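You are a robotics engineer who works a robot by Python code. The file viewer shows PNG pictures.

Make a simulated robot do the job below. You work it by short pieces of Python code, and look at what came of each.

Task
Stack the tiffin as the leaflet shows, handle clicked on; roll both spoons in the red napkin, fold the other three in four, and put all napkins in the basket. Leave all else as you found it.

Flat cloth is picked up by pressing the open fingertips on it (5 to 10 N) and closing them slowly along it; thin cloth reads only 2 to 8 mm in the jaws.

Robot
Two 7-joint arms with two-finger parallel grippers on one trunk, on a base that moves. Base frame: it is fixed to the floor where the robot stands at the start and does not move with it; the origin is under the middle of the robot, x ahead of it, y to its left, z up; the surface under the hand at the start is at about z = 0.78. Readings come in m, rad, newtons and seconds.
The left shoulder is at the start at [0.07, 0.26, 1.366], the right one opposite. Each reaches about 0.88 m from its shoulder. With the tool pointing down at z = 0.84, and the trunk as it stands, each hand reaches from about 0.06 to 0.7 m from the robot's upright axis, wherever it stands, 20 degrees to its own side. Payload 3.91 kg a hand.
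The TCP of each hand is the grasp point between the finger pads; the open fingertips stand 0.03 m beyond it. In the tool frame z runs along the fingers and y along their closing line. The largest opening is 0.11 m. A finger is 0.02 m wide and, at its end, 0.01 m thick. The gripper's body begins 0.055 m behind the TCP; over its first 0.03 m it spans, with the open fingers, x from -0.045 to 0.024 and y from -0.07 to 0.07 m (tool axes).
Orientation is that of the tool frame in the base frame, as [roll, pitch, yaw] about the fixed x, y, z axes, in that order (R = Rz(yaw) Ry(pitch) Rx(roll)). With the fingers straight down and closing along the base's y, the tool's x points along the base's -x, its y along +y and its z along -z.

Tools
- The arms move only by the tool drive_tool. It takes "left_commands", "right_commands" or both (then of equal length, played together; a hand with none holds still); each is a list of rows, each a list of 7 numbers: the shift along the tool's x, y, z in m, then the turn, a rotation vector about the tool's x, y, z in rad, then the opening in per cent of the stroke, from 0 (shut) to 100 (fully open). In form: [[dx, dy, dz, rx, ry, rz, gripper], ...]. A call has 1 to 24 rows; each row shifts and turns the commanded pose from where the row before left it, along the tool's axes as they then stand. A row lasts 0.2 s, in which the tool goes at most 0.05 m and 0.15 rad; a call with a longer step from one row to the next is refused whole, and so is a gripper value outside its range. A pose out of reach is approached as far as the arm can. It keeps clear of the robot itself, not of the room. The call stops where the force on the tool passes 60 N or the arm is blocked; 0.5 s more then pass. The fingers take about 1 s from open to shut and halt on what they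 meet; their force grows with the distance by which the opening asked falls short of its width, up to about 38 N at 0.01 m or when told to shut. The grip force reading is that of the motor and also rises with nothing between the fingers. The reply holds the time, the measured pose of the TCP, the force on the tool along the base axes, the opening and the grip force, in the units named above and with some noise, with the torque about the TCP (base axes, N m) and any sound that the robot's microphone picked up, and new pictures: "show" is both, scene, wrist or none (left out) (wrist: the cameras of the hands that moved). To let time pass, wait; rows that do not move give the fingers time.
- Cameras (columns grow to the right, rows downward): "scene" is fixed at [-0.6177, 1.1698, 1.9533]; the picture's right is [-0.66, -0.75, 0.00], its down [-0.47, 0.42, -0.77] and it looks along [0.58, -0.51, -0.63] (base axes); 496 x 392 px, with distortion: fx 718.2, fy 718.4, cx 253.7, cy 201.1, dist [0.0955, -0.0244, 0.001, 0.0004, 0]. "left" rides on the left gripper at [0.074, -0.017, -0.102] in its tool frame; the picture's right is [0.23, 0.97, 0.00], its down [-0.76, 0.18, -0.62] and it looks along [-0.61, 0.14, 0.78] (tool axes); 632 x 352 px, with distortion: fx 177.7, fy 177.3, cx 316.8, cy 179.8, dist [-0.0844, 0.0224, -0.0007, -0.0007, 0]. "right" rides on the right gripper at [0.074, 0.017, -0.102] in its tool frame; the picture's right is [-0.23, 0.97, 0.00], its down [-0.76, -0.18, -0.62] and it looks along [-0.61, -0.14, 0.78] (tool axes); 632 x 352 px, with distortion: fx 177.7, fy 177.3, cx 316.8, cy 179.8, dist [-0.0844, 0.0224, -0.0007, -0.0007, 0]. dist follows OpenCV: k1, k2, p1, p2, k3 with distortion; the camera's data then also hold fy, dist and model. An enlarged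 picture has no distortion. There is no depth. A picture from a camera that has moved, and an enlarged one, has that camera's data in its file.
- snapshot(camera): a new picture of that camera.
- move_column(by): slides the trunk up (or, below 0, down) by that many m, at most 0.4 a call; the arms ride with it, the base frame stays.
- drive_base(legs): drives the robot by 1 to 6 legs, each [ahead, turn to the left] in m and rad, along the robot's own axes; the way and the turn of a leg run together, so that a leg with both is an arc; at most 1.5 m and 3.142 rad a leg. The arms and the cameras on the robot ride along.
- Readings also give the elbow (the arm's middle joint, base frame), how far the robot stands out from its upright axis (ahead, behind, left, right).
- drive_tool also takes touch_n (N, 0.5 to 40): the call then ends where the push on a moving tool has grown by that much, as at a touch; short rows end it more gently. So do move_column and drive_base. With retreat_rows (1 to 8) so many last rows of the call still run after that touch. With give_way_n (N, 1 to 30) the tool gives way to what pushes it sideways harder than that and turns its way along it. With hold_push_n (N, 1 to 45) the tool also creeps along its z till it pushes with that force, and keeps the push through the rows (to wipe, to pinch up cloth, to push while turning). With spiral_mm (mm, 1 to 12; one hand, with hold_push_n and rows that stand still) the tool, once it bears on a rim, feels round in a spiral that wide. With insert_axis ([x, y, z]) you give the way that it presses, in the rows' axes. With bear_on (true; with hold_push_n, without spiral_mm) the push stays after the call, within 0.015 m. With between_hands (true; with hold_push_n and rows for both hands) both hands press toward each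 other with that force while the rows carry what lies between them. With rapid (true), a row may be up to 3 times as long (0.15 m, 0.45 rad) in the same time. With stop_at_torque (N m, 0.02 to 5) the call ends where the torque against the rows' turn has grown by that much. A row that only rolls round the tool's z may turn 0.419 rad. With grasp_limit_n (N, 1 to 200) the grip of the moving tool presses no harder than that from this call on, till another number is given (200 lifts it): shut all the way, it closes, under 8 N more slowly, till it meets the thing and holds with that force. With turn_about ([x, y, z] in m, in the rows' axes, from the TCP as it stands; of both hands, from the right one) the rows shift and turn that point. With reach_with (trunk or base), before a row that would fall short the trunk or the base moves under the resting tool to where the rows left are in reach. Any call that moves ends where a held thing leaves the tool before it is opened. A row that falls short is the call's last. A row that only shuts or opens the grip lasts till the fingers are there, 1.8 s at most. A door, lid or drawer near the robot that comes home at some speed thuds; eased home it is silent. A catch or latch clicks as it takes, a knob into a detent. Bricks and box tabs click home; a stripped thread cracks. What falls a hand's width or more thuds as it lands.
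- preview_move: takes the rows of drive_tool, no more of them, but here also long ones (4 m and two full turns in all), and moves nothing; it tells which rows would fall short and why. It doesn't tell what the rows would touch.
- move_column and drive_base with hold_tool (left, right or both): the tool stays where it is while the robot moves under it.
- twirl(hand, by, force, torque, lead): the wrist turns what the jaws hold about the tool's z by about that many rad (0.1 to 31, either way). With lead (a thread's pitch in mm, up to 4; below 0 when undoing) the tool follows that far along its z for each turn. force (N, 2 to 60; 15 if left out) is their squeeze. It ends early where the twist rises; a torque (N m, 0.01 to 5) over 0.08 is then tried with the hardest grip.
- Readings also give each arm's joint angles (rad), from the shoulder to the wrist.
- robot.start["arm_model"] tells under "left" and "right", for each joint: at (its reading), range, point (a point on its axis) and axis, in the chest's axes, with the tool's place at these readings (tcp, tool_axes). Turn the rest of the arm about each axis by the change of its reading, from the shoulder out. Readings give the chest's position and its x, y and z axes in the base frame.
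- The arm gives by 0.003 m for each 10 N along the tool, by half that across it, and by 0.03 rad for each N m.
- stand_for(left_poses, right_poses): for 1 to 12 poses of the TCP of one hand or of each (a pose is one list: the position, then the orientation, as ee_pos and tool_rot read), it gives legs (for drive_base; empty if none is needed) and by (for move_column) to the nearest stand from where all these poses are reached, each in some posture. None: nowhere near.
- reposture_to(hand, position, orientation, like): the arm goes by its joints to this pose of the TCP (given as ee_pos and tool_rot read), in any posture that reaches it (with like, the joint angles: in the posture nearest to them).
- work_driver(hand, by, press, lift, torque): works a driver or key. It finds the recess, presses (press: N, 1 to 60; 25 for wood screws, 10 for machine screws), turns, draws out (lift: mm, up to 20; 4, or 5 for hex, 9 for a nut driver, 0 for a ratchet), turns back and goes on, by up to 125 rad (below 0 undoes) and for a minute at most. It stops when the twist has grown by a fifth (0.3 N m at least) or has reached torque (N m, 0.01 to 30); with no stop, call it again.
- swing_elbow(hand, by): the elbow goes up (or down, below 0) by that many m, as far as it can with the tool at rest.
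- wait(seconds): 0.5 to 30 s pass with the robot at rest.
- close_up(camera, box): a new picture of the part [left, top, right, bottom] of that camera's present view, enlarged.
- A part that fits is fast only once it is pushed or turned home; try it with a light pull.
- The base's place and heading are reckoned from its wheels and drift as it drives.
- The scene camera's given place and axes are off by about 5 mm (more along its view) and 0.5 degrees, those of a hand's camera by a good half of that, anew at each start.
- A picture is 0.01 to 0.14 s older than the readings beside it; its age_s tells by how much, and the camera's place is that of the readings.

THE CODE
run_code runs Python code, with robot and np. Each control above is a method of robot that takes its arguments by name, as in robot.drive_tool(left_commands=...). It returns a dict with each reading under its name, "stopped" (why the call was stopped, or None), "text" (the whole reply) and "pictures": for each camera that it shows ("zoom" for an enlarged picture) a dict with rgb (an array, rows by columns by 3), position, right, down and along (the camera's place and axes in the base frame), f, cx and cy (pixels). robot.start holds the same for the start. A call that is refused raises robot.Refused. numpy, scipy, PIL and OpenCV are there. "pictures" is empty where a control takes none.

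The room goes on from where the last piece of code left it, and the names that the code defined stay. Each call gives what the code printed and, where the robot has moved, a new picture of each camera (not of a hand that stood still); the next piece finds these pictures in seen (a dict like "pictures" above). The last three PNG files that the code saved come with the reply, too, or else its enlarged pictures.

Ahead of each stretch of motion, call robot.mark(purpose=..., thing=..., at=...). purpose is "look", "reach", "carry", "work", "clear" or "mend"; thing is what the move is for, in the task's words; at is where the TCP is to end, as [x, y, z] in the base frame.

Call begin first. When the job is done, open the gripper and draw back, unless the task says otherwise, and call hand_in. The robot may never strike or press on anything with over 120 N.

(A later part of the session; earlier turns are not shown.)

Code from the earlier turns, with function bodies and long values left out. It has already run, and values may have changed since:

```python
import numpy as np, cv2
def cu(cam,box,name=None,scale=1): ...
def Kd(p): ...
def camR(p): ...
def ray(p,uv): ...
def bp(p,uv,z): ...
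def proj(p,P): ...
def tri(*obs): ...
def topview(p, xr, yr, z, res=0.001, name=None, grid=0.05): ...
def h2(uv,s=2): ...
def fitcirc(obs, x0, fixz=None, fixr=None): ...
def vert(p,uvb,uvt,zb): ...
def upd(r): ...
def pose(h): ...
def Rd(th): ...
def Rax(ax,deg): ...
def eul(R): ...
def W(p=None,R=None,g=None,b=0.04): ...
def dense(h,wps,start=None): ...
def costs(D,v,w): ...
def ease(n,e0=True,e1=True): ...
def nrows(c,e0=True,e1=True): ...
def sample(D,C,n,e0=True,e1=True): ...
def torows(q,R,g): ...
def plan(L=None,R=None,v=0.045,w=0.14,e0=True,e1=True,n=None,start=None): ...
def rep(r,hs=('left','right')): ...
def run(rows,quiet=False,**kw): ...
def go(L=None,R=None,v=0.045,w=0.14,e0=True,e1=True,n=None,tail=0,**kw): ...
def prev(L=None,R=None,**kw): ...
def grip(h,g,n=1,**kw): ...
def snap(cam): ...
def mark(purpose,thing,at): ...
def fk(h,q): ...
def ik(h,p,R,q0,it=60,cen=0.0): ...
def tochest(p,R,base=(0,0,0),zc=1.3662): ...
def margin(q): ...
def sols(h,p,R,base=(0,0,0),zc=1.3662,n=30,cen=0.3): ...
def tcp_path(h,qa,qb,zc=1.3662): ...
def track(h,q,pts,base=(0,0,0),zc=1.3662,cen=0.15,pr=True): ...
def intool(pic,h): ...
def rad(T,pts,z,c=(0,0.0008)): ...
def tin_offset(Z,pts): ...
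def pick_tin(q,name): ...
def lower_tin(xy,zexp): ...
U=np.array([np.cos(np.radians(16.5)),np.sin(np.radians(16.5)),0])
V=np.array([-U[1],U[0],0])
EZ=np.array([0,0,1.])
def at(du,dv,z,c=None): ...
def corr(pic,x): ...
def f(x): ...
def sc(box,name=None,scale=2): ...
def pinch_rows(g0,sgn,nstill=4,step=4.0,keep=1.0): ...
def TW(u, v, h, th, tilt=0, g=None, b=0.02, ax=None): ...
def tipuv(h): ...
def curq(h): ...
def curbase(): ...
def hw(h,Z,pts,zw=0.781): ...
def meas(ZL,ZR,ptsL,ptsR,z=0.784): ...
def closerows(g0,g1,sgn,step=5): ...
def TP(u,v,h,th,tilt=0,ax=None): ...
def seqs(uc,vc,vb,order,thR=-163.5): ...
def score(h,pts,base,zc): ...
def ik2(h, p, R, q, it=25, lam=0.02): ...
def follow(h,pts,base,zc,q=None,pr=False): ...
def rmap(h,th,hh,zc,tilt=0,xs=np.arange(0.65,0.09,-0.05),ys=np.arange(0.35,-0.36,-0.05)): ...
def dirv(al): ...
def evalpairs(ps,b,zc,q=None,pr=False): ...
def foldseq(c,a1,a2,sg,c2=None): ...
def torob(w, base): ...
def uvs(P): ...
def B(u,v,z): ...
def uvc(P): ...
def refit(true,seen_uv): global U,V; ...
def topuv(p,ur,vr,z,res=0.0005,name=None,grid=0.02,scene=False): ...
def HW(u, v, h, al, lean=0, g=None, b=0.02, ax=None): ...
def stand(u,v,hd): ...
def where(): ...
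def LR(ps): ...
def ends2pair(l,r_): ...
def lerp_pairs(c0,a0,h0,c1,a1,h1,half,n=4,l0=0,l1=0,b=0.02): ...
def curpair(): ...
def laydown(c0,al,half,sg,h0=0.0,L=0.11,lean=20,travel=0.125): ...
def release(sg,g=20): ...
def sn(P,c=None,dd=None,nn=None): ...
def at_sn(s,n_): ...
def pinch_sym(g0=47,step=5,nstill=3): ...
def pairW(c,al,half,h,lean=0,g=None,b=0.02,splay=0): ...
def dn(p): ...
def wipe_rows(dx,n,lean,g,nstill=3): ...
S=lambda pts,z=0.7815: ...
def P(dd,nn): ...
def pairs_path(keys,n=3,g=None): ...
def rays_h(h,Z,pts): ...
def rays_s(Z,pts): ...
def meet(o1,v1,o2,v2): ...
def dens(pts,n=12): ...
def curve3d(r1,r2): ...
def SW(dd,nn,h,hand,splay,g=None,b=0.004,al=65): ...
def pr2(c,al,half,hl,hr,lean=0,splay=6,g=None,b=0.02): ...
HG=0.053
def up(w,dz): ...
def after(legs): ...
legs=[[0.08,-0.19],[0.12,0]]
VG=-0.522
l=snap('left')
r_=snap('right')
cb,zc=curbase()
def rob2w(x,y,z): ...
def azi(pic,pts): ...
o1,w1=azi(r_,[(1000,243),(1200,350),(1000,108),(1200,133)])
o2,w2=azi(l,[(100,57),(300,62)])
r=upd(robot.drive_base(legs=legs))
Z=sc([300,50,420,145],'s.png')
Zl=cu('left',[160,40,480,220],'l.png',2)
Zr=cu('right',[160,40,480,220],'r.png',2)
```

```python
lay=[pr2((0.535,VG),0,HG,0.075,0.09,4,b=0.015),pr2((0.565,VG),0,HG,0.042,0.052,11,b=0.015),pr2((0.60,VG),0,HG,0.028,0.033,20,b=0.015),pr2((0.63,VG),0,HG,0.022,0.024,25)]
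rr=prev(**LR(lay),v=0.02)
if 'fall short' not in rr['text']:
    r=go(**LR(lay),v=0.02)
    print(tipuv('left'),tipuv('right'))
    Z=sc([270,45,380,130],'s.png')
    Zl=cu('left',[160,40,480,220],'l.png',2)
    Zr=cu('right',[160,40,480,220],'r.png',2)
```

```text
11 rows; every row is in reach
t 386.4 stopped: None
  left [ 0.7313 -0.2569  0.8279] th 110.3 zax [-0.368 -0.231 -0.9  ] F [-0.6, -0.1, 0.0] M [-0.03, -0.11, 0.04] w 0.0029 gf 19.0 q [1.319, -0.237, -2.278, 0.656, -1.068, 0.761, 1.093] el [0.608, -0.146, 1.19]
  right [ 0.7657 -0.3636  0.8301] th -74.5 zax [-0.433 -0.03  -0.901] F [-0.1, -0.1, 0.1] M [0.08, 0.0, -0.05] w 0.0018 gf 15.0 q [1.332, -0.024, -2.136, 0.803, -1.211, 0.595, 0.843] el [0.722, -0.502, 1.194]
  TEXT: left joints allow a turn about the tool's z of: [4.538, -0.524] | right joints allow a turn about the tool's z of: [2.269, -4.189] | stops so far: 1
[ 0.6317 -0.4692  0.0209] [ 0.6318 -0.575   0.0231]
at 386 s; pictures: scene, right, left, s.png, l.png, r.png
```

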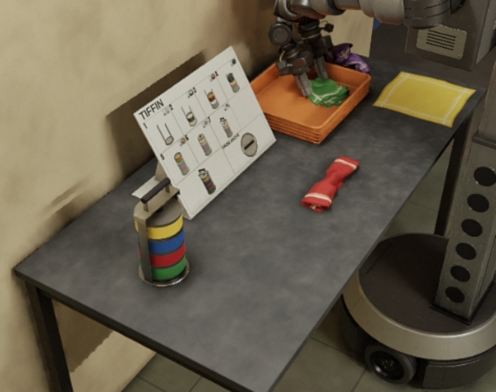

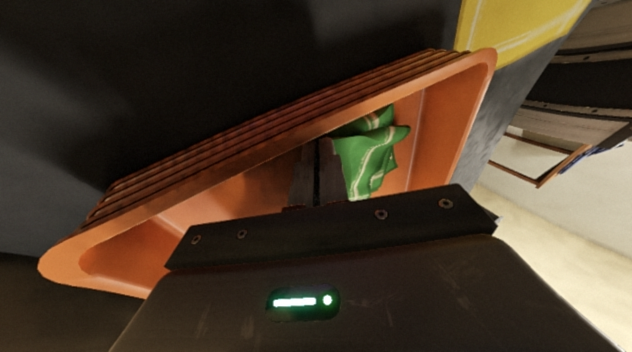

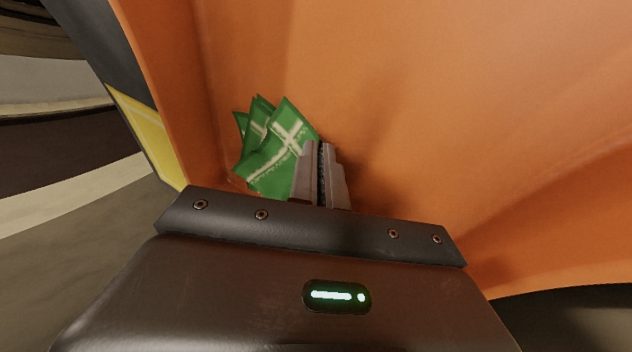

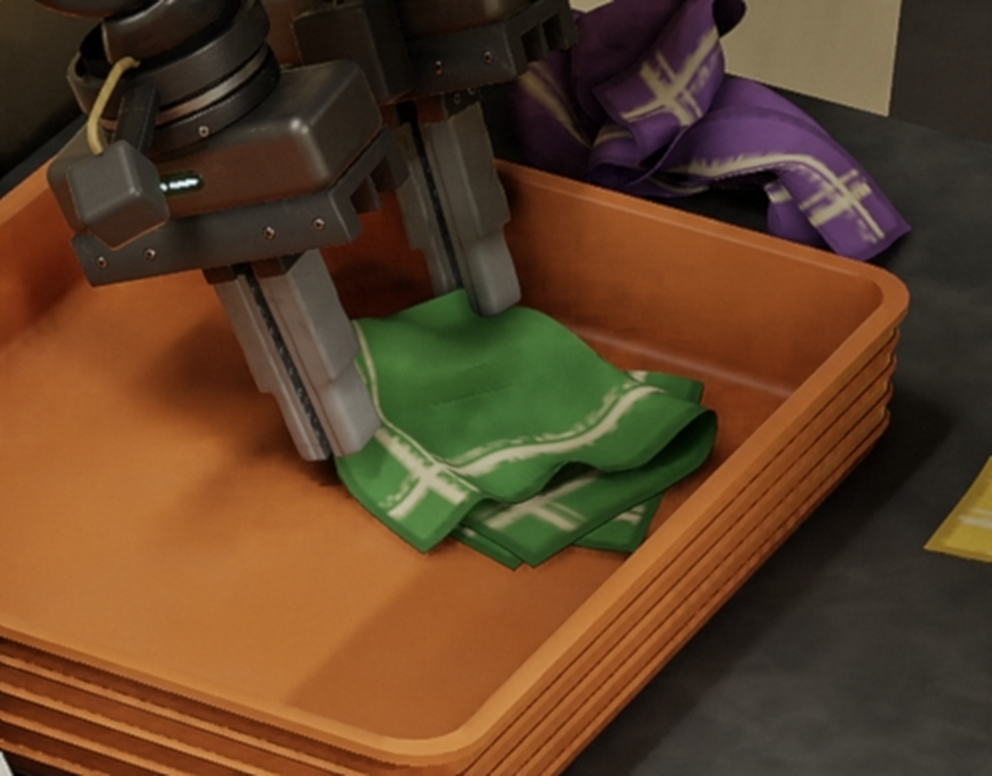

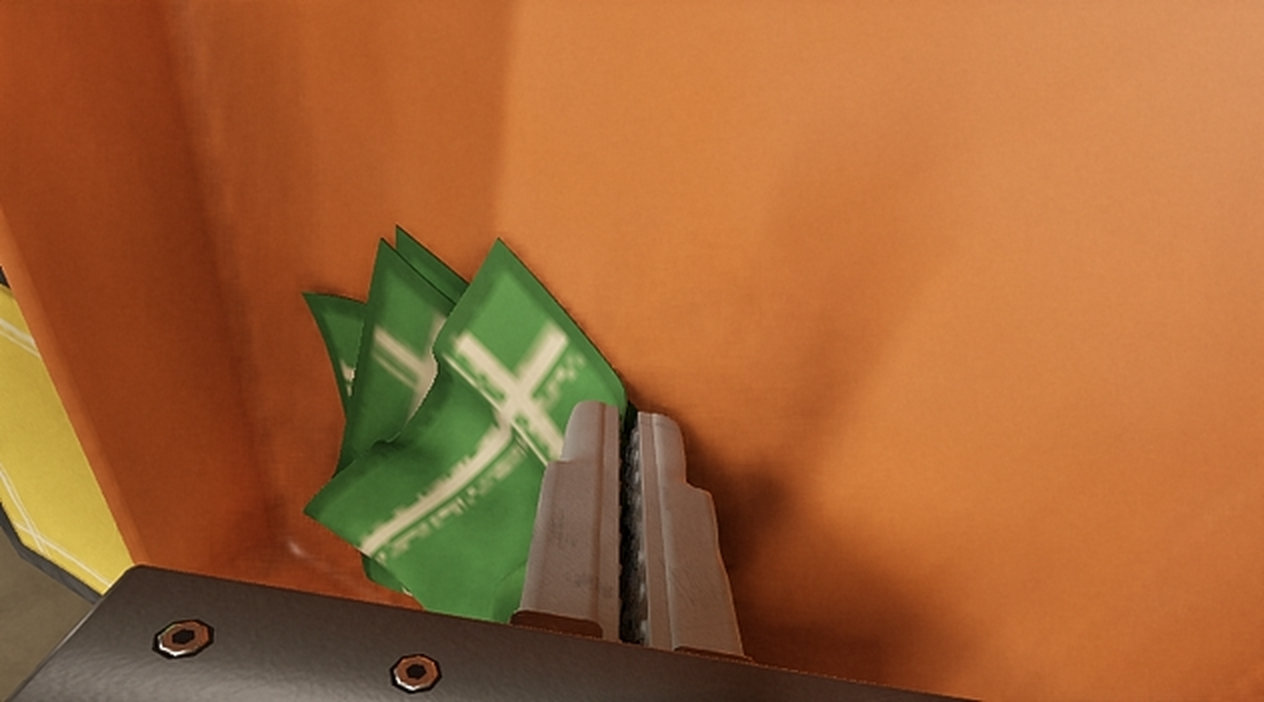

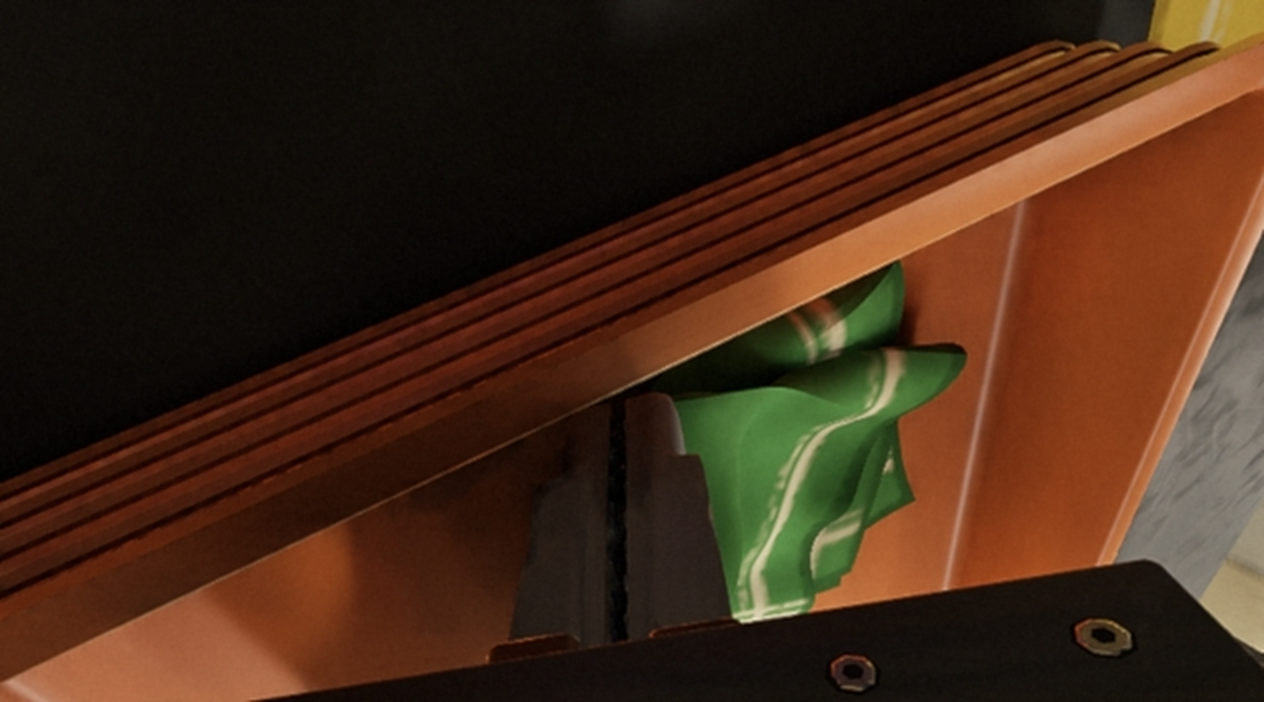

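```python
mark('clear','green napkin',pose('left')[0]+[0,0,0.01])
rl=release(+1,24)
rl['left']=[[0,0.001,-0.002,0,0,0,9],[0,0.001,-0.003,0,0,0,20],[0,0.001,-0.003,0,0,0,30],[0,0.001,-0.002,0,0,0,32]]
r=run(rl)
print(tipuv('left'),tipuv('right'))
Z=sc([280,55,370,125],'s.png')
Zl=cu('left',[200,70,440,205],'l.png',2)
Zr=cu('right',[240,70,480,205],'r.png',2)
```

```text
t 387.8 stopped: None
  left [ 0.738  -0.2532  0.8356] th 110.3 zax [-0.37  -0.231 -0.9  ] F [-0.4, 0.3, -0.3] M [-0.05, -0.04, 0.03] w 0.036 gf 0.1 q [1.332, -0.25, -2.309, 0.628, -1.068, 0.808, 1.084] el [0.609, -0.15, 1.194]
  right [ 0.7791 -0.3593  0.8298] th -74.6 zax [-0.436 -0.028 -0.9  ] F [0.0, -0.4, 0.1] M [0.05, -0.01, -0.04] w 0.0266 gf 0.0 q [1.325, -0.094, -2.239, 0.656, -1.201, 0.719, 0.789] el [0.712, -0.479, 1.19]
  TEXT: left joints allow a turn about the tool's z of: [4.363, -0.349] | right joints allow a turn about the tool's z of: [1.745, -4.189] | stops so far: 1
[ 0.6391 -0.4677  0.0286] [ 0.6458 -0.5749  0.0228]
at 388 s; pictures: scene, right, left, s.png, l.png, r.png
```

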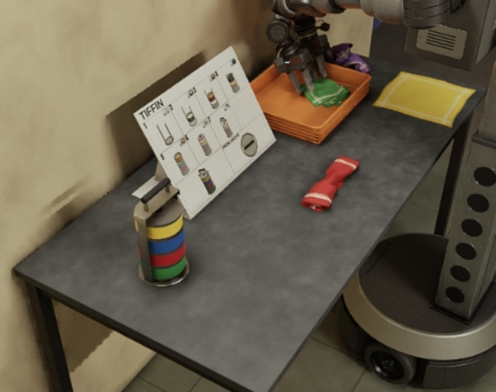

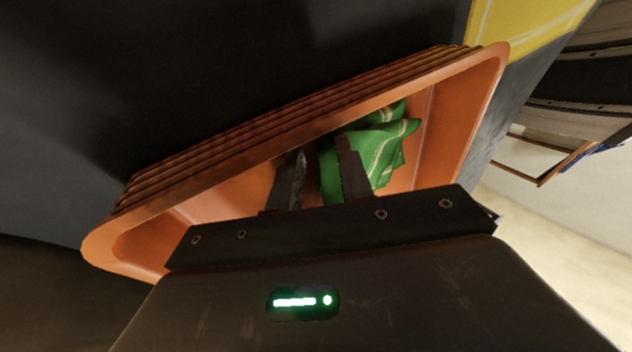

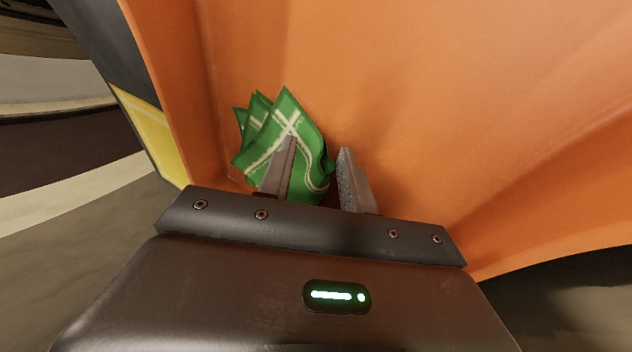

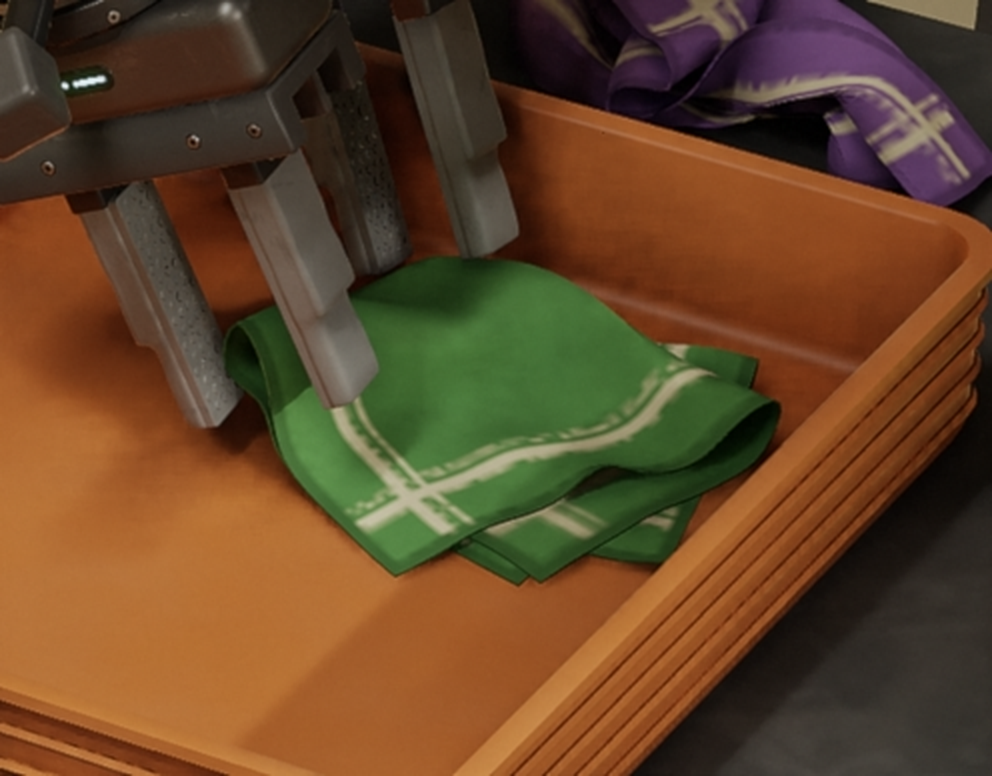

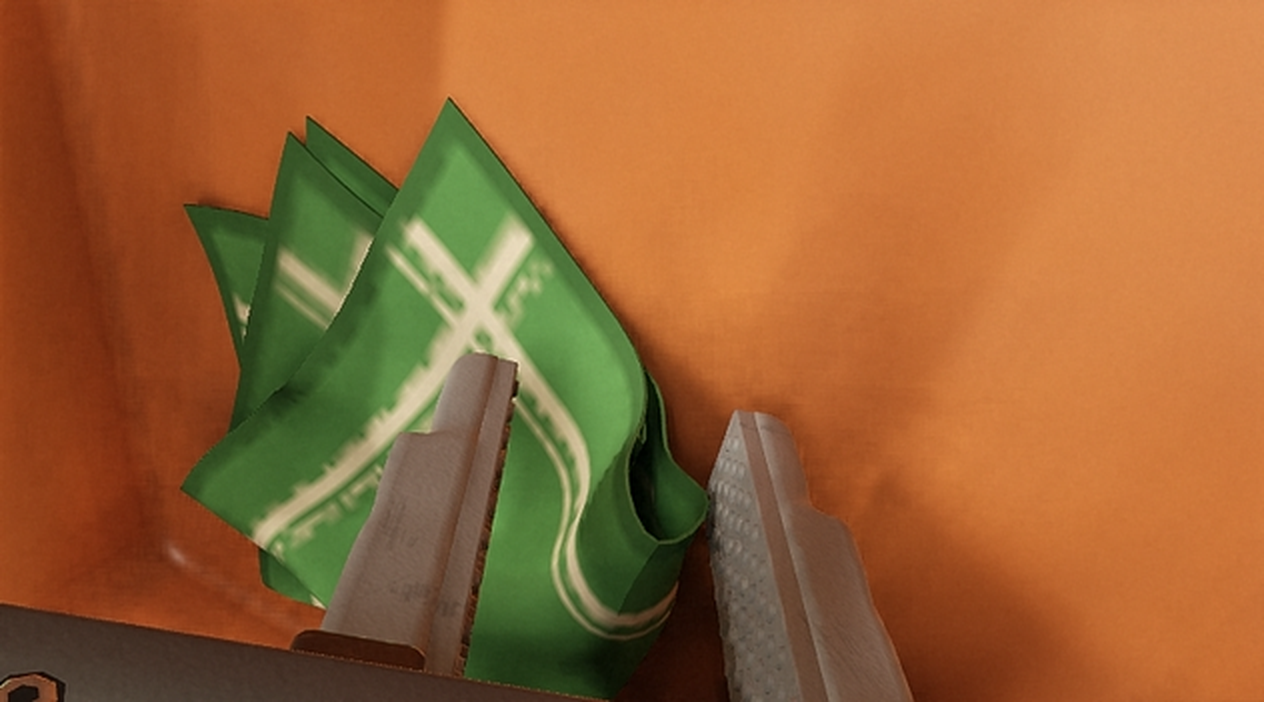

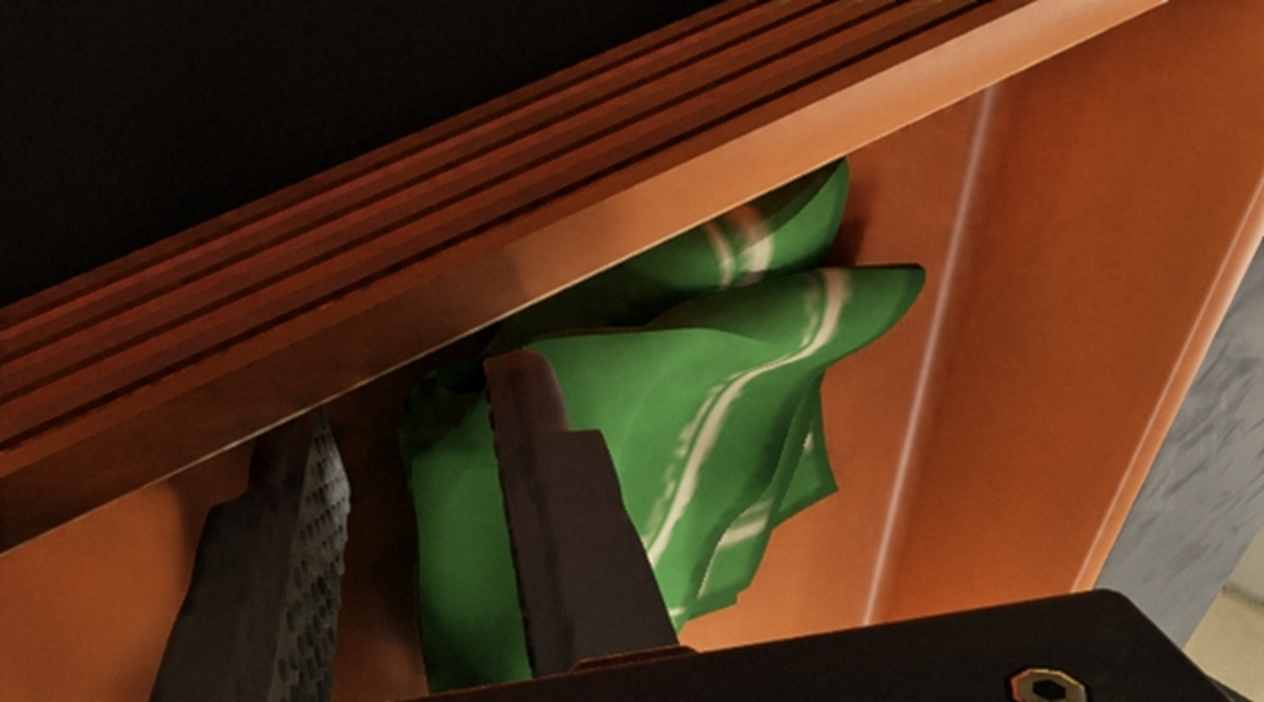

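```python
os_,vs_=rays_s(Z,[(394,576),(540,582),(672,562),(521,585),(243,322),(781,408)])
ol,vl=rays_h('left',Zl,[(449,97),(288,131),(184,204),(307,116),(660,542),(182,487)])
for nm_,a,b in zip(['top','2nd','3rd','bottom','loop top','fold end'],vs_,vl):
    X,e=meet(os_,a,ol,b); print(nm_,X.round(4),round(e,4))
orr,vr=rays_h('right',Zr,[(922,268),(848,160),(836,488)]); o2,v2=rays_s(Z,[(781,408),(756,358),(672,562)])
for a,b in zip(v2,vr): X,e=meet(o2,a,orr,b); print(X.round(4),round(e,4))
```

```text
top [ 0.5847 -0.4351  0.7845] -0.0003
2nd [ 0.5484 -0.4538  0.7846] -0.0006
3rd [ 0.5202 -0.4792  0.7868] -0.0014
bottom [ 0.5525 -0.4498  0.7841] -0.0012
loop top [ 0.6556 -0.4701  0.8264] -0.0024
fold end [ 0.5225 -0.5521  0.8002] -0.0007
[ 0.5226 -0.5528  0.8002] 0.0003
[ 0.5443 -0.5826  0.7956] 0.0009
[ 0.5206 -0.48    0.7868] -0.0008
at 388 s; pictures: none, as the robot has not moved
```

```python
C=curve3d(rays_s(Z,[(394,576),(350,535),(305,490),(275,440),(266,400)]),rays_h('left',Zl,dens([(449,97),(540,215),(610,315),(640,365),(646,410),(630,460)])))
print(C.round(4))
print('bottom left edge',hw('left',Zl,[(307,116),(350,153),(398,189)],0.785).round(4).tolist())
print('2nd left edge',hw('left',Zl,[(288,131),(335,177),(382,217)],0.786).round(4).tolist())
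print('top near edge',hw('left',Zl,[(449,97),(398,189),(345,300)],0.787).round(4).tolist())
```

```text
[[ 0.6217 -0.5113  0.7331 -0.0002]
 [ 0.6264 -0.4901  0.7564 -0.0001]
 [ 0.6313 -0.4695  0.7804  0.0004]
 [ 0.6256 -0.4371  0.8147 -0.0001]
 [ 0.6429 -0.4641  0.8088 -0.0001]]
bottom left edge [[0.5539, -0.4488, 0.785], [0.5641, -0.452, 0.785], [0.5756, -0.4547, 0.785]]
2nd left edge [[0.55, -0.4527, 0.786], [0.5614, -0.4575, 0.786], [0.5729, -0.4611, 0.786]]
top near edge [[0.5865, -0.434, 0.787], [0.577, -0.4537, 0.787], [0.565, -0.4824, 0.787]]
at 388 s; pictures: none, as the robot has not moved
```

```python
for z in (0.785,0.79,0.797):
    print(z,hw('left',Zl,[(449,97),(495,157),(540,215),(610,315),(640,365)],z)[:,:2].round(4).tolist())
    print('  s',uvs(bp(Z,h2([(394,576),(350,535),(305,490),(275,440)]),z))[:,:2].round(4).tolist())
```

```text
0.785 [[0.5852, -0.4348], [0.5958, -0.4413], [0.6064, -0.4477], [0.6242, -0.46], [0.6326, -0.4669]]
  s [[0.5843, -0.4345], [0.6053, -0.4474], [0.6279, -0.4623], [0.6485, -0.4823]]
0.79 [[0.5884, -0.4329], [0.5986, -0.4392], [0.6089, -0.4454], [0.626, -0.4572], [0.6341, -0.4639]]
  s [[0.5807, -0.4271], [0.6016, -0.44], [0.6241, -0.4548], [0.6447, -0.4747]]
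0.797 [[0.5929, -0.4303], [0.6026, -0.4362], [0.6123, -0.4421], [0.6286, -0.4533], [0.6363, -0.4597]]
  s [[0.5757, -0.4167], [0.5964, -0.4295], [0.6188, -0.4442], [0.6392, -0.464]]
at 388 s; pictures: none, as the robot has not moved
```

```python
e1=dirv(-32.5); n1=np.array([e1[1],-e1[0]])
pc=np.array([0.585,-0.4347])+0.025*e1+0.002*n1; print(pc,n1)
Ls=[pairW((0.645,-0.466),0,0,0.058,18,30,0.01,4)[0],HW(pc[0]+0.002,pc[1],0.045,62,g=29,b=0.012),HW(pc[0],pc[1],0.0075,57.5,g=29)]
Rs=[pairW((0.655,-0.578),0,0,0.065,18,24,0.01,6)[1],HW(0.60,-0.63,0.125,-90,g=30,b=0.02),HW(0.59,-0.635,0.13,-90,g=30)]
rr=prev(L=Ls,R=Rs,v=0.025)
if 'fall short' not in rr['text']:
    mark('mend','green napkin',Ls[-1]['p'])
    r=go(L=Ls,R=Rs,v=0.025)
    print(tipuv('left'),tipuv('right'))
    Z=sc([280,55,370,125],'s.png')
    Zl=cu('left',[200,70,440,205],'l.png',2)
    Zr=cu('right',[200,60,440,195],'r.png',2)
```

```text
[ 0.605  -0.4498] [-0.5373 -0.8434]
9 rows; every row is in reach
t 390.1 stopped: None
  left [ 0.6891 -0.2543  0.8179] th 75.3 zax [ 0.     0.002 -1.   ] F [-0.6, 0.9, 3.1] M [-0.04, -0.13, 0.01] w 0.0331 gf 0.1 q [1.398, -0.063, -2.175, 1.405, -0.962, -0.079, 0.974] el [0.612, -0.08, 1.22]
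  right [ 0.7305 -0.4351  0.9402] th -72.2 zax [ 0.002 -0.001 -1.   ] F [0.1, 0.1, -0.5] M [-0.02, 0.01, -0.01] w 0.0317 gf 0.0 q [1.573, 0.393, -1.948, 1.911, -1.216, -0.124, 1.454] el [0.76, -0.65, 1.291]
  TEXT: left joints allow a turn about the tool's z of: [4.189, -2.269] | right joints allow a turn about the tool's z of: [1.571, -4.538] | stops so far: 1
[ 0.605  -0.4506  0.0079] [ 0.5891 -0.6355  0.1302]
at 390 s; pictures: scene, right, left, s.png, l.png, r.png
```

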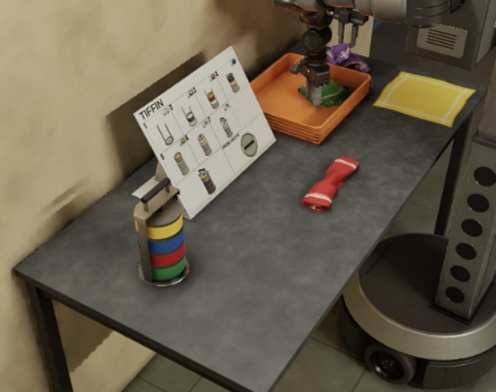

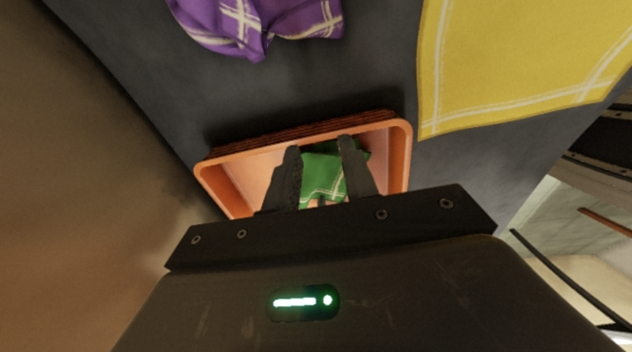

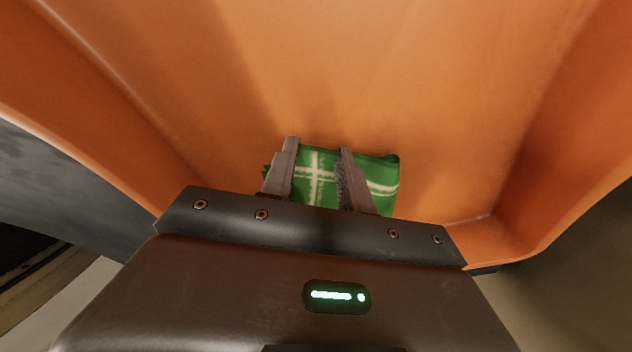

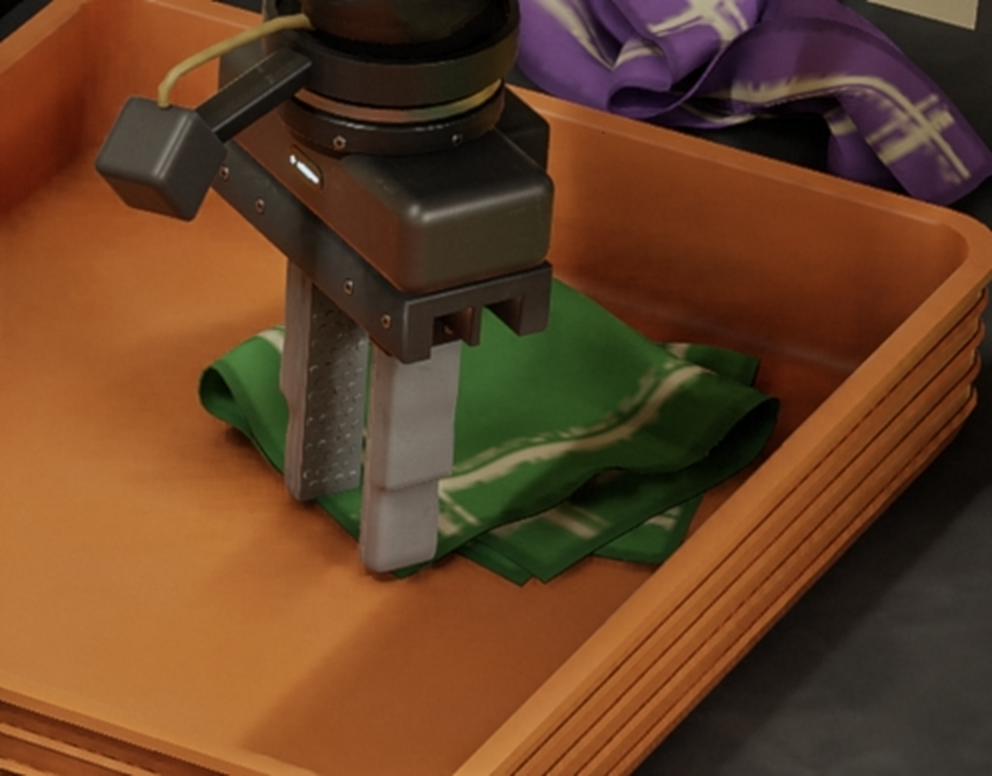

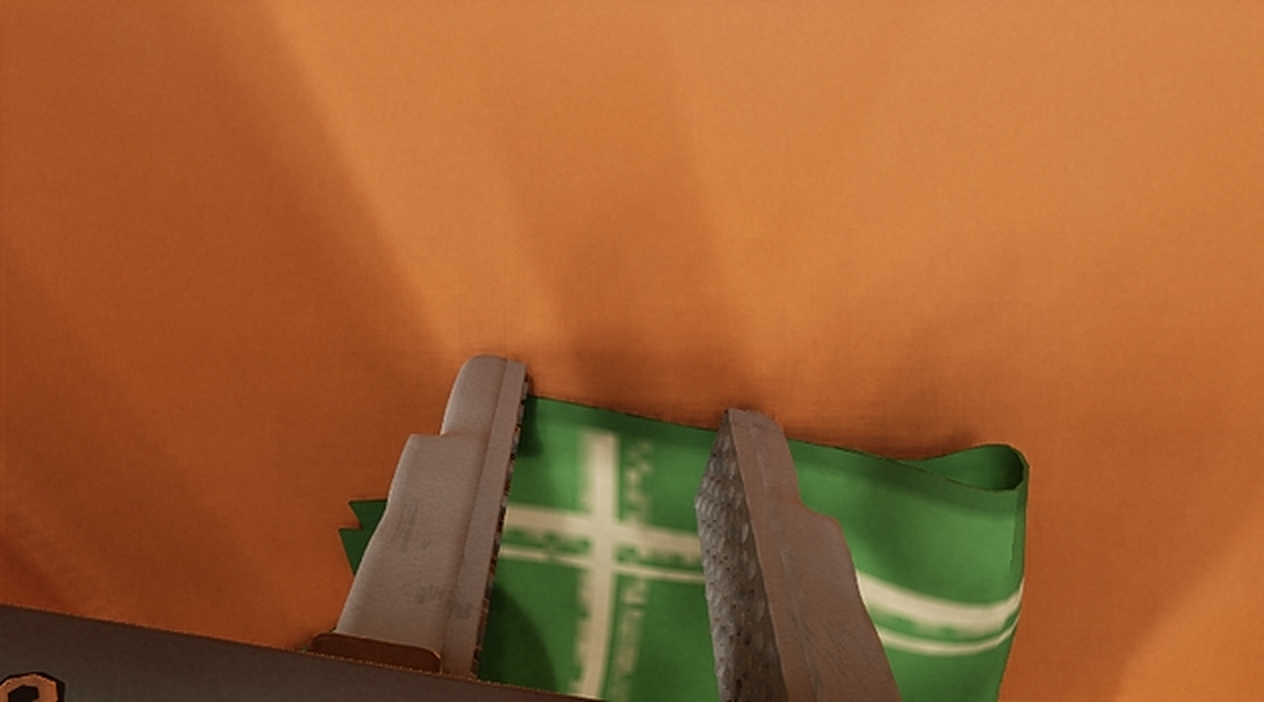

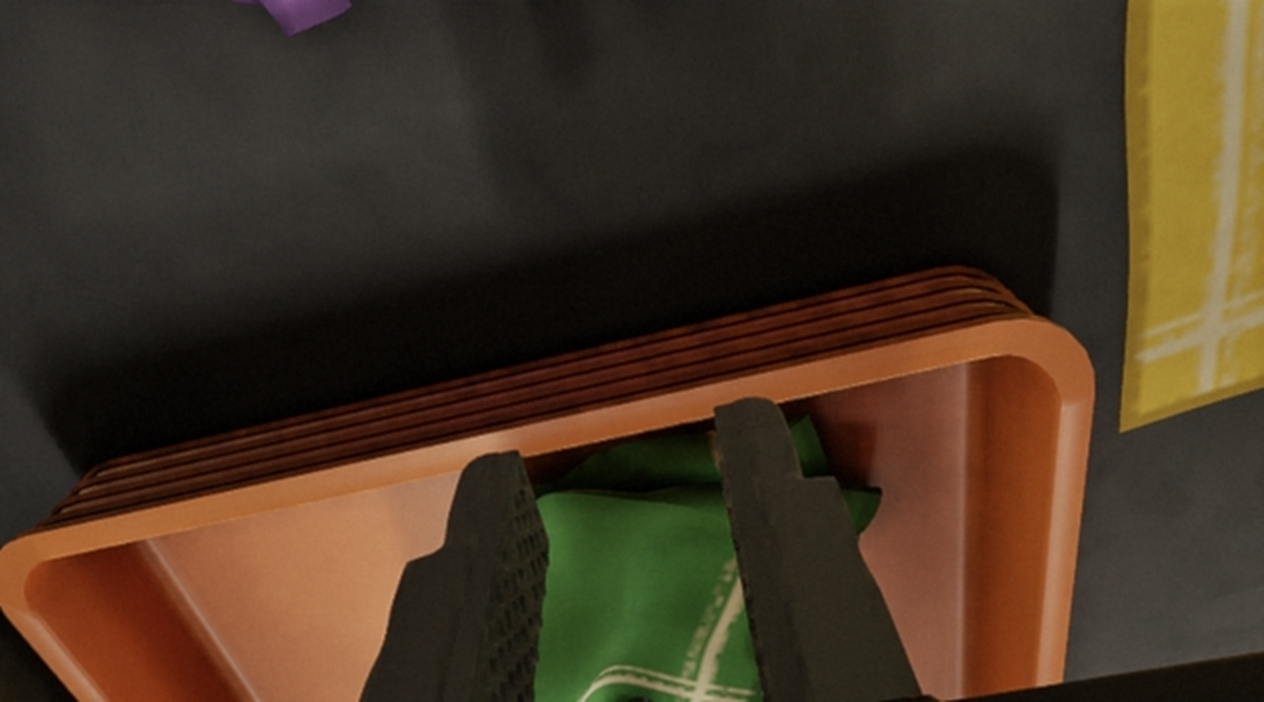

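```python
r=run({'left':pinch_rows(29,-1,2)},hold_push_n=5)
print(tipuv('left'))
Z=sc([280,55,370,125],'s.png')
Zl=cu('left',[230,90,410,192],'l.png',2)
```

```text
t 392.5 stopped: None
  left [ 0.6756 -0.251   0.8177] th 75.3 zax [ 0.007  0.005 -1.   ] F [1.0, 0.1, 5.5] M [-0.1, -0.11, 0.01] w 0.0 gf 22.7 q [1.398, -0.04, -2.171, 1.473, -0.967, -0.126, 1.007] el [0.611, -0.072, 1.22]
  TEXT: left joints allow a turn about the tool's z of: [4.189, -2.269] | stops so far: 1
[ 0.5934 -0.4433  0.0077]
at 393 s; pictures: scene, left, s.png, l.png
```

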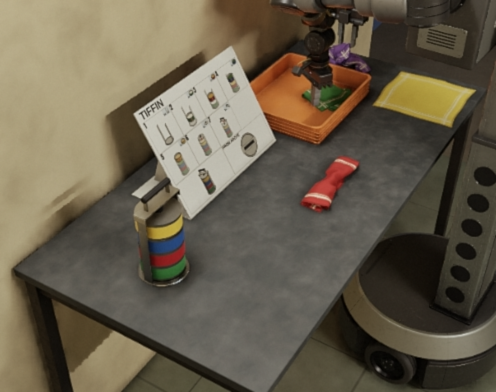

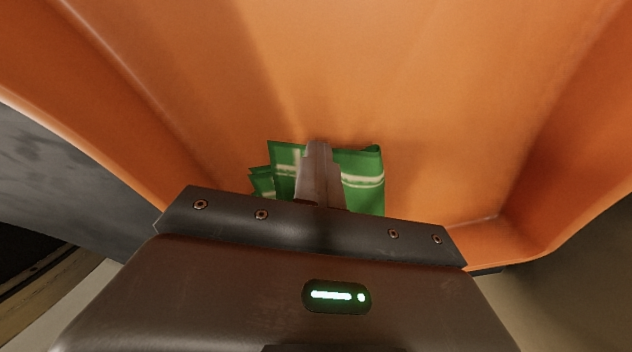

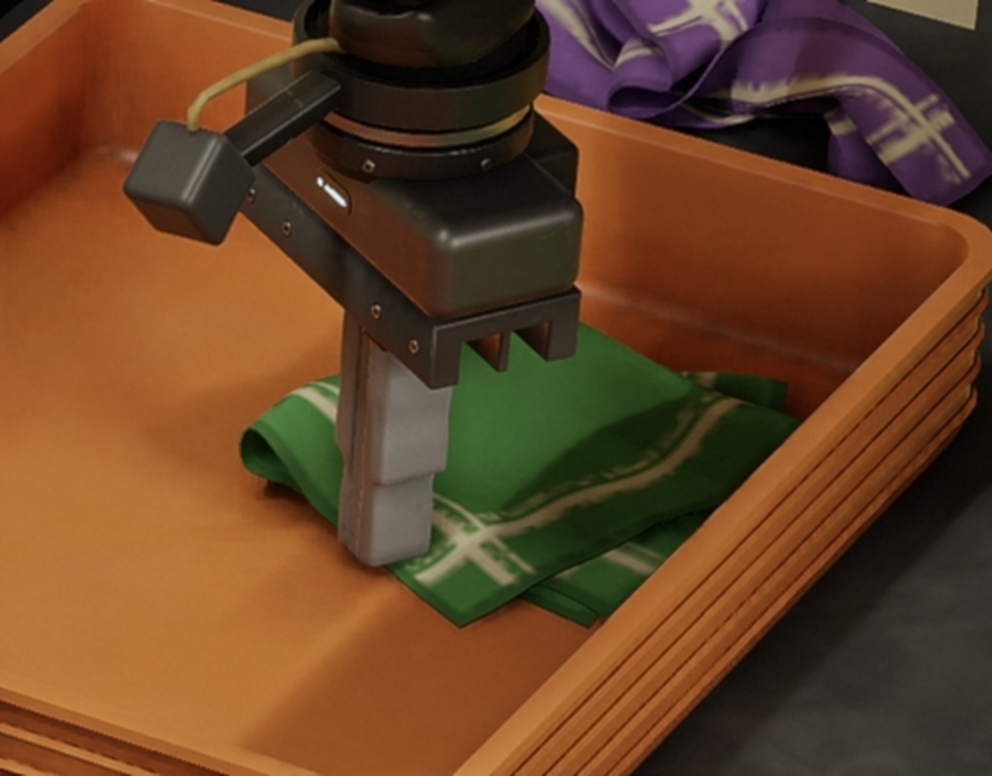

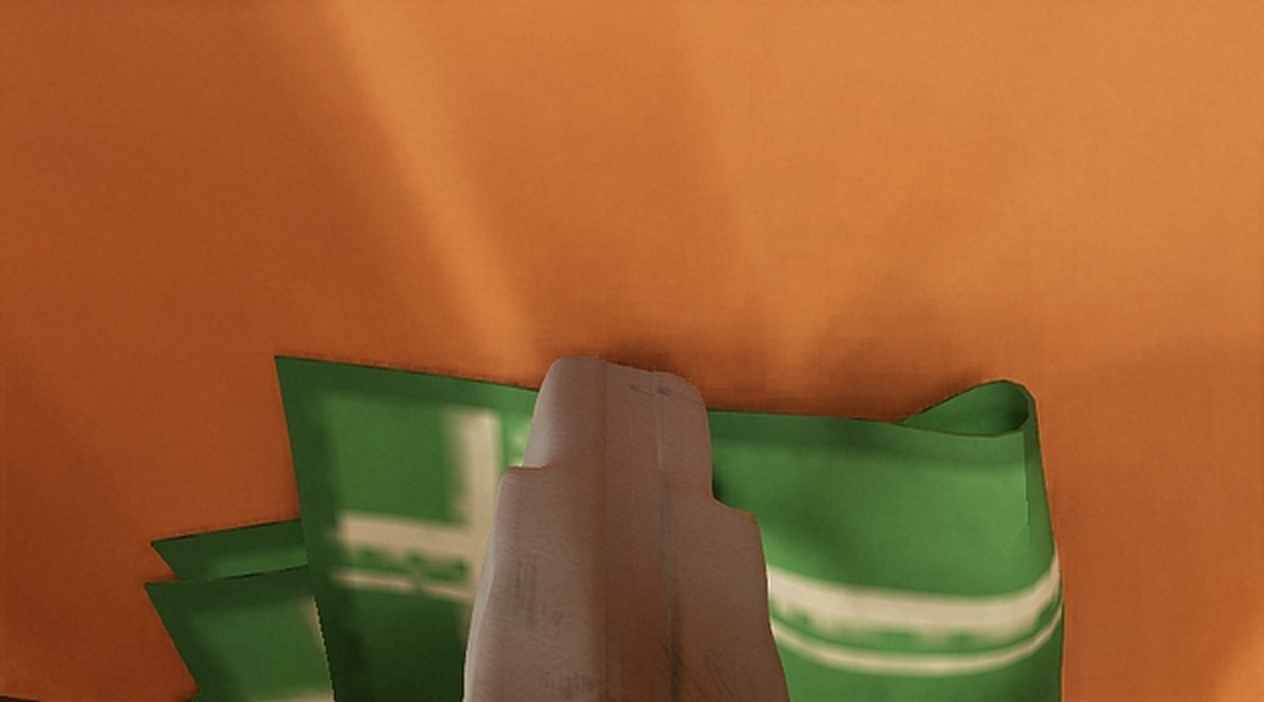

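```python
Zl=cu('left',[200,100,440,235],'l.png',2)
Zr=cu('right',[250,110,410,200],'r.png',2)
Z=sc([295,72,360,123],'s.png')
```

```text
at 393 s; pictures: l.png, r.png, s.png
```

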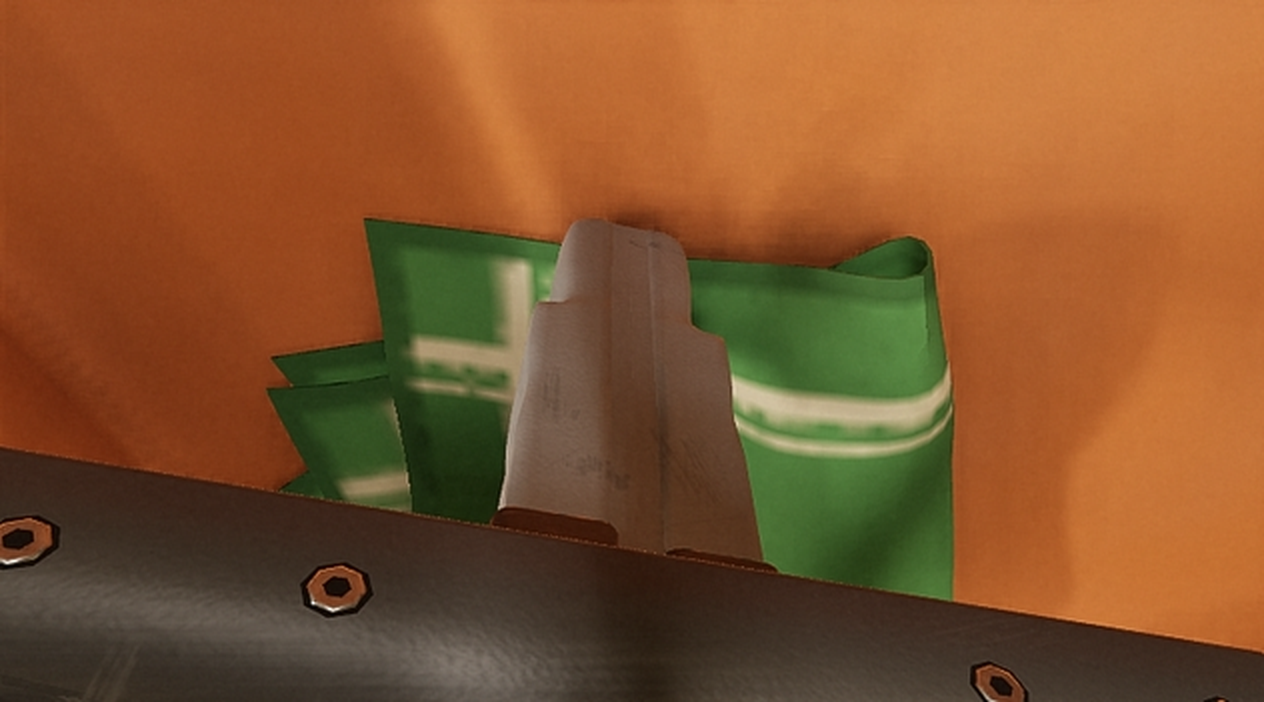

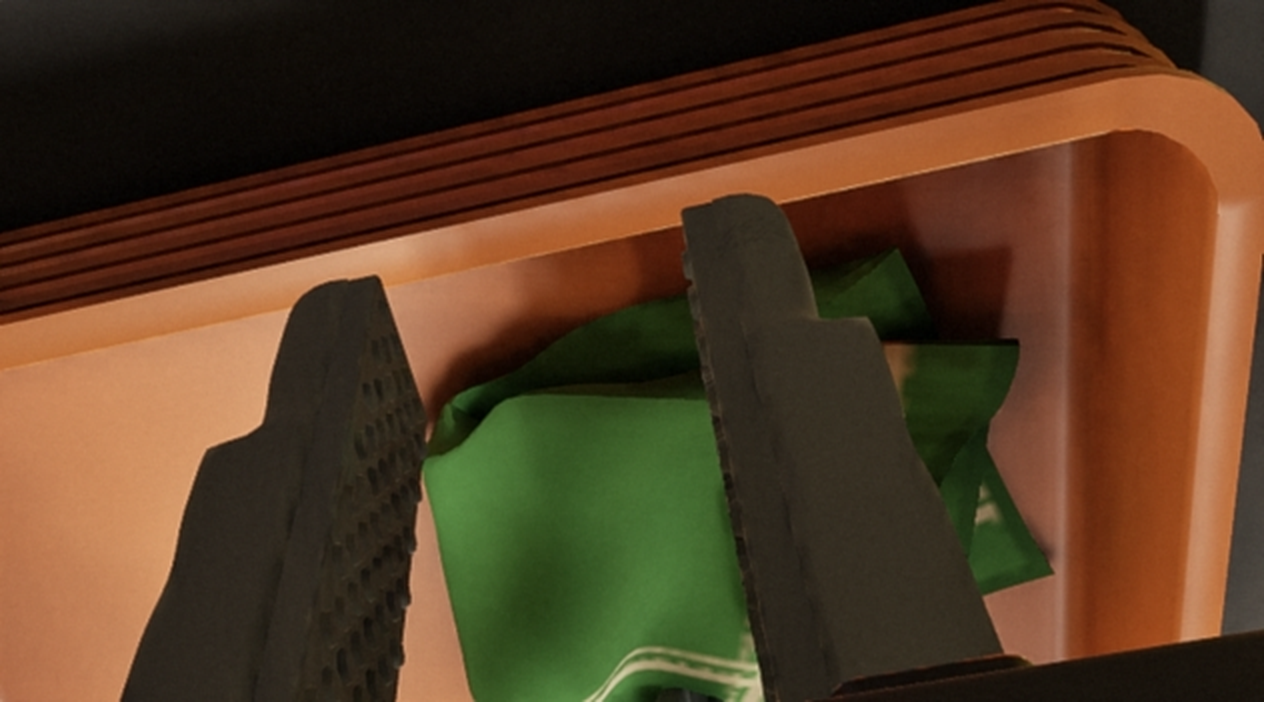

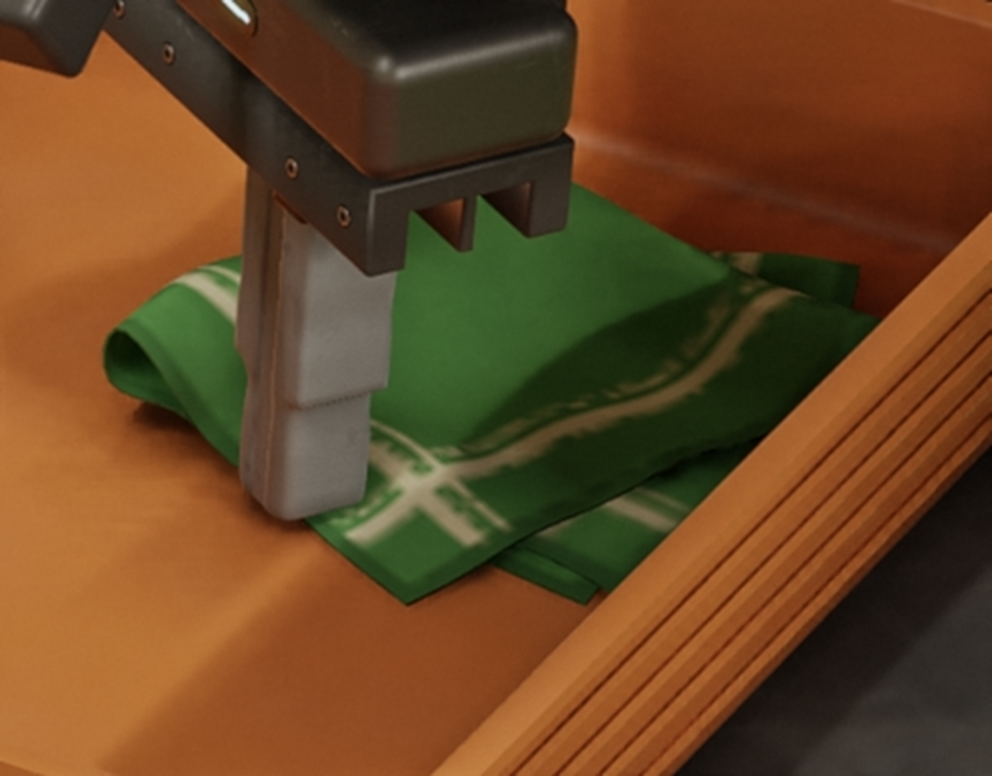

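```python
print('L top,bottom,2nd',hw('left',Zl,[(364,218),(271,357),(267,388)],0.785).round(4).tolist())
print('L loop',hw('left',Zl,[(915,237),(925,275),(835,267)],0.80).round(4).tolist())
print('R 3rd',hw('right',Zr,[(1052,573)],0.786).round(4).tolist(),'A',hw('right',Zr,[(1018,341)],0.80).round(4).tolist(),'B',hw('right',Zr,[(895,250)],0.795).round(4).tolist(),'C',hw('right',Zr,[(445,405),(425,462)],0.80).round(4).tolist())
print('S',uvs(bp(Z,h2([(408,604),(588,604)]),0.785)).round(4).tolist())
os_,vs_=rays_s(Z,[(105,345)]); ol,vl=rays_h('left',Zl,[(930,265)]); print(meet(os_,vs_[0],ol,vl[0]))
```

```text
L top,bottom,2nd [[0.5575, -0.4199, 0.785], [0.5275, -0.4387, 0.785], [0.5228, -0.4446, 0.785]]
L loop [[0.6403, -0.4449, 0.8], [0.6409, -0.4519, 0.8], [0.628, -0.4459, 0.8]]
R 3rd [[0.4972, -0.473, 0.786]] A [[0.5089, -0.5508, 0.8]] B [[0.5313, -0.5743, 0.795]] C [[0.6275, -0.5623, 0.8], [0.6357, -0.5491, 0.8]]
S [[0.556, -0.4204, 0.785], [0.5252, -0.4399, 0.785]]
(array([ 0.641 , -0.4468,  0.8053]), np.float64(0.0006983918798904667))
at 393 s; pictures: none, as the robot has not moved
```

```python
def trows(h,dw,n,g):
    p,R=pose(h); dt=R.T@np.array(dw); ws=np.array([0.5]+[1]*(n-2)+[0.5]) if n>2 else np.ones(n); ws=ws/ws.sum()
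    return [list(dt*w_)+[0,0,0,g] for w_ in ws]
Rs=[HW(0.57,-0.60,0.115,-45,g=36,b=0.02),HW(0.555,-0.565,0.085,0,g=36)]
rowsR=plan(None,Rs,0.045,0.14,True,True,None)['right']; print(len(rowsR))
n=len(rowsR)
rowsL=trows('left',0.04*U-0.003*V,6,0)+trows('left',0.035*EZ+0.01*V,n-6,0)
rr=robot.preview_move(left_commands=rowsL,right_commands=rowsR); print(rr['text'][:400])
```

```text
13
every row is in reach
at 393 s; pictures: scene
```

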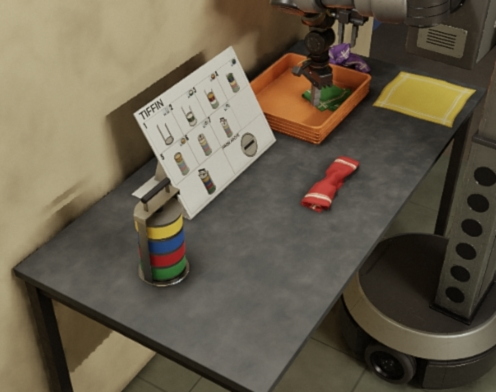

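```python
rowsL=trows('left',0.04*U-0.003*V,6,0)+trows('left',0.015*EZ,2,0)+trows('left',0.025*EZ+0.035*V,n-8,0)
mark('mend','green napkin',B(0.633,-0.446,0.818))
r=run({'left':rowsL,'right':rowsR})
print(tipuv('left'),tipuv('right'))
Z=sc([280,60,360,123],'s.png')
Zl=cu('left',[200,100,440,235],'l.png',2)
Zr=cu('right',[200,60,440,195],'r.png',2)
```

```text
t 395.6 stopped: None
  left [ 0.7033 -0.2077  0.856 ] th 75.3 zax [ 0.003  0.006 -1.   ] F [-0.2, 0.6, -0.2] M [-0.07, -0.04, 0.0] w 0.0 gf 22.8 q [1.494, 0.047, -2.152, 1.499, -0.988, -0.042, 0.941] el [0.61, -0.038, 1.253]
  right [ 0.6773 -0.3783  0.8953] th 17.8 zax [ 0.002 -0.001 -1.   ] F [0.1, -0.2, -0.3] M [0.02, 0.0, -0.01] w 0.0396 gf 0.1 q [1.546, 0.166, -2.086, 1.888, -1.082, -0.18, 0.068] el [0.755, -0.567, 1.275]
  TEXT: left joints allow a turn about the tool's z of: [4.189, -2.269] | right joints allow a turn about the tool's z of: [2.967, -3.142] | stops so far: 1
[ 0.6329 -0.4104  0.046 ] [ 0.5558 -0.5651  0.0853]
at 396 s; pictures: scene, right, left, s.png, l.png, r.png
```

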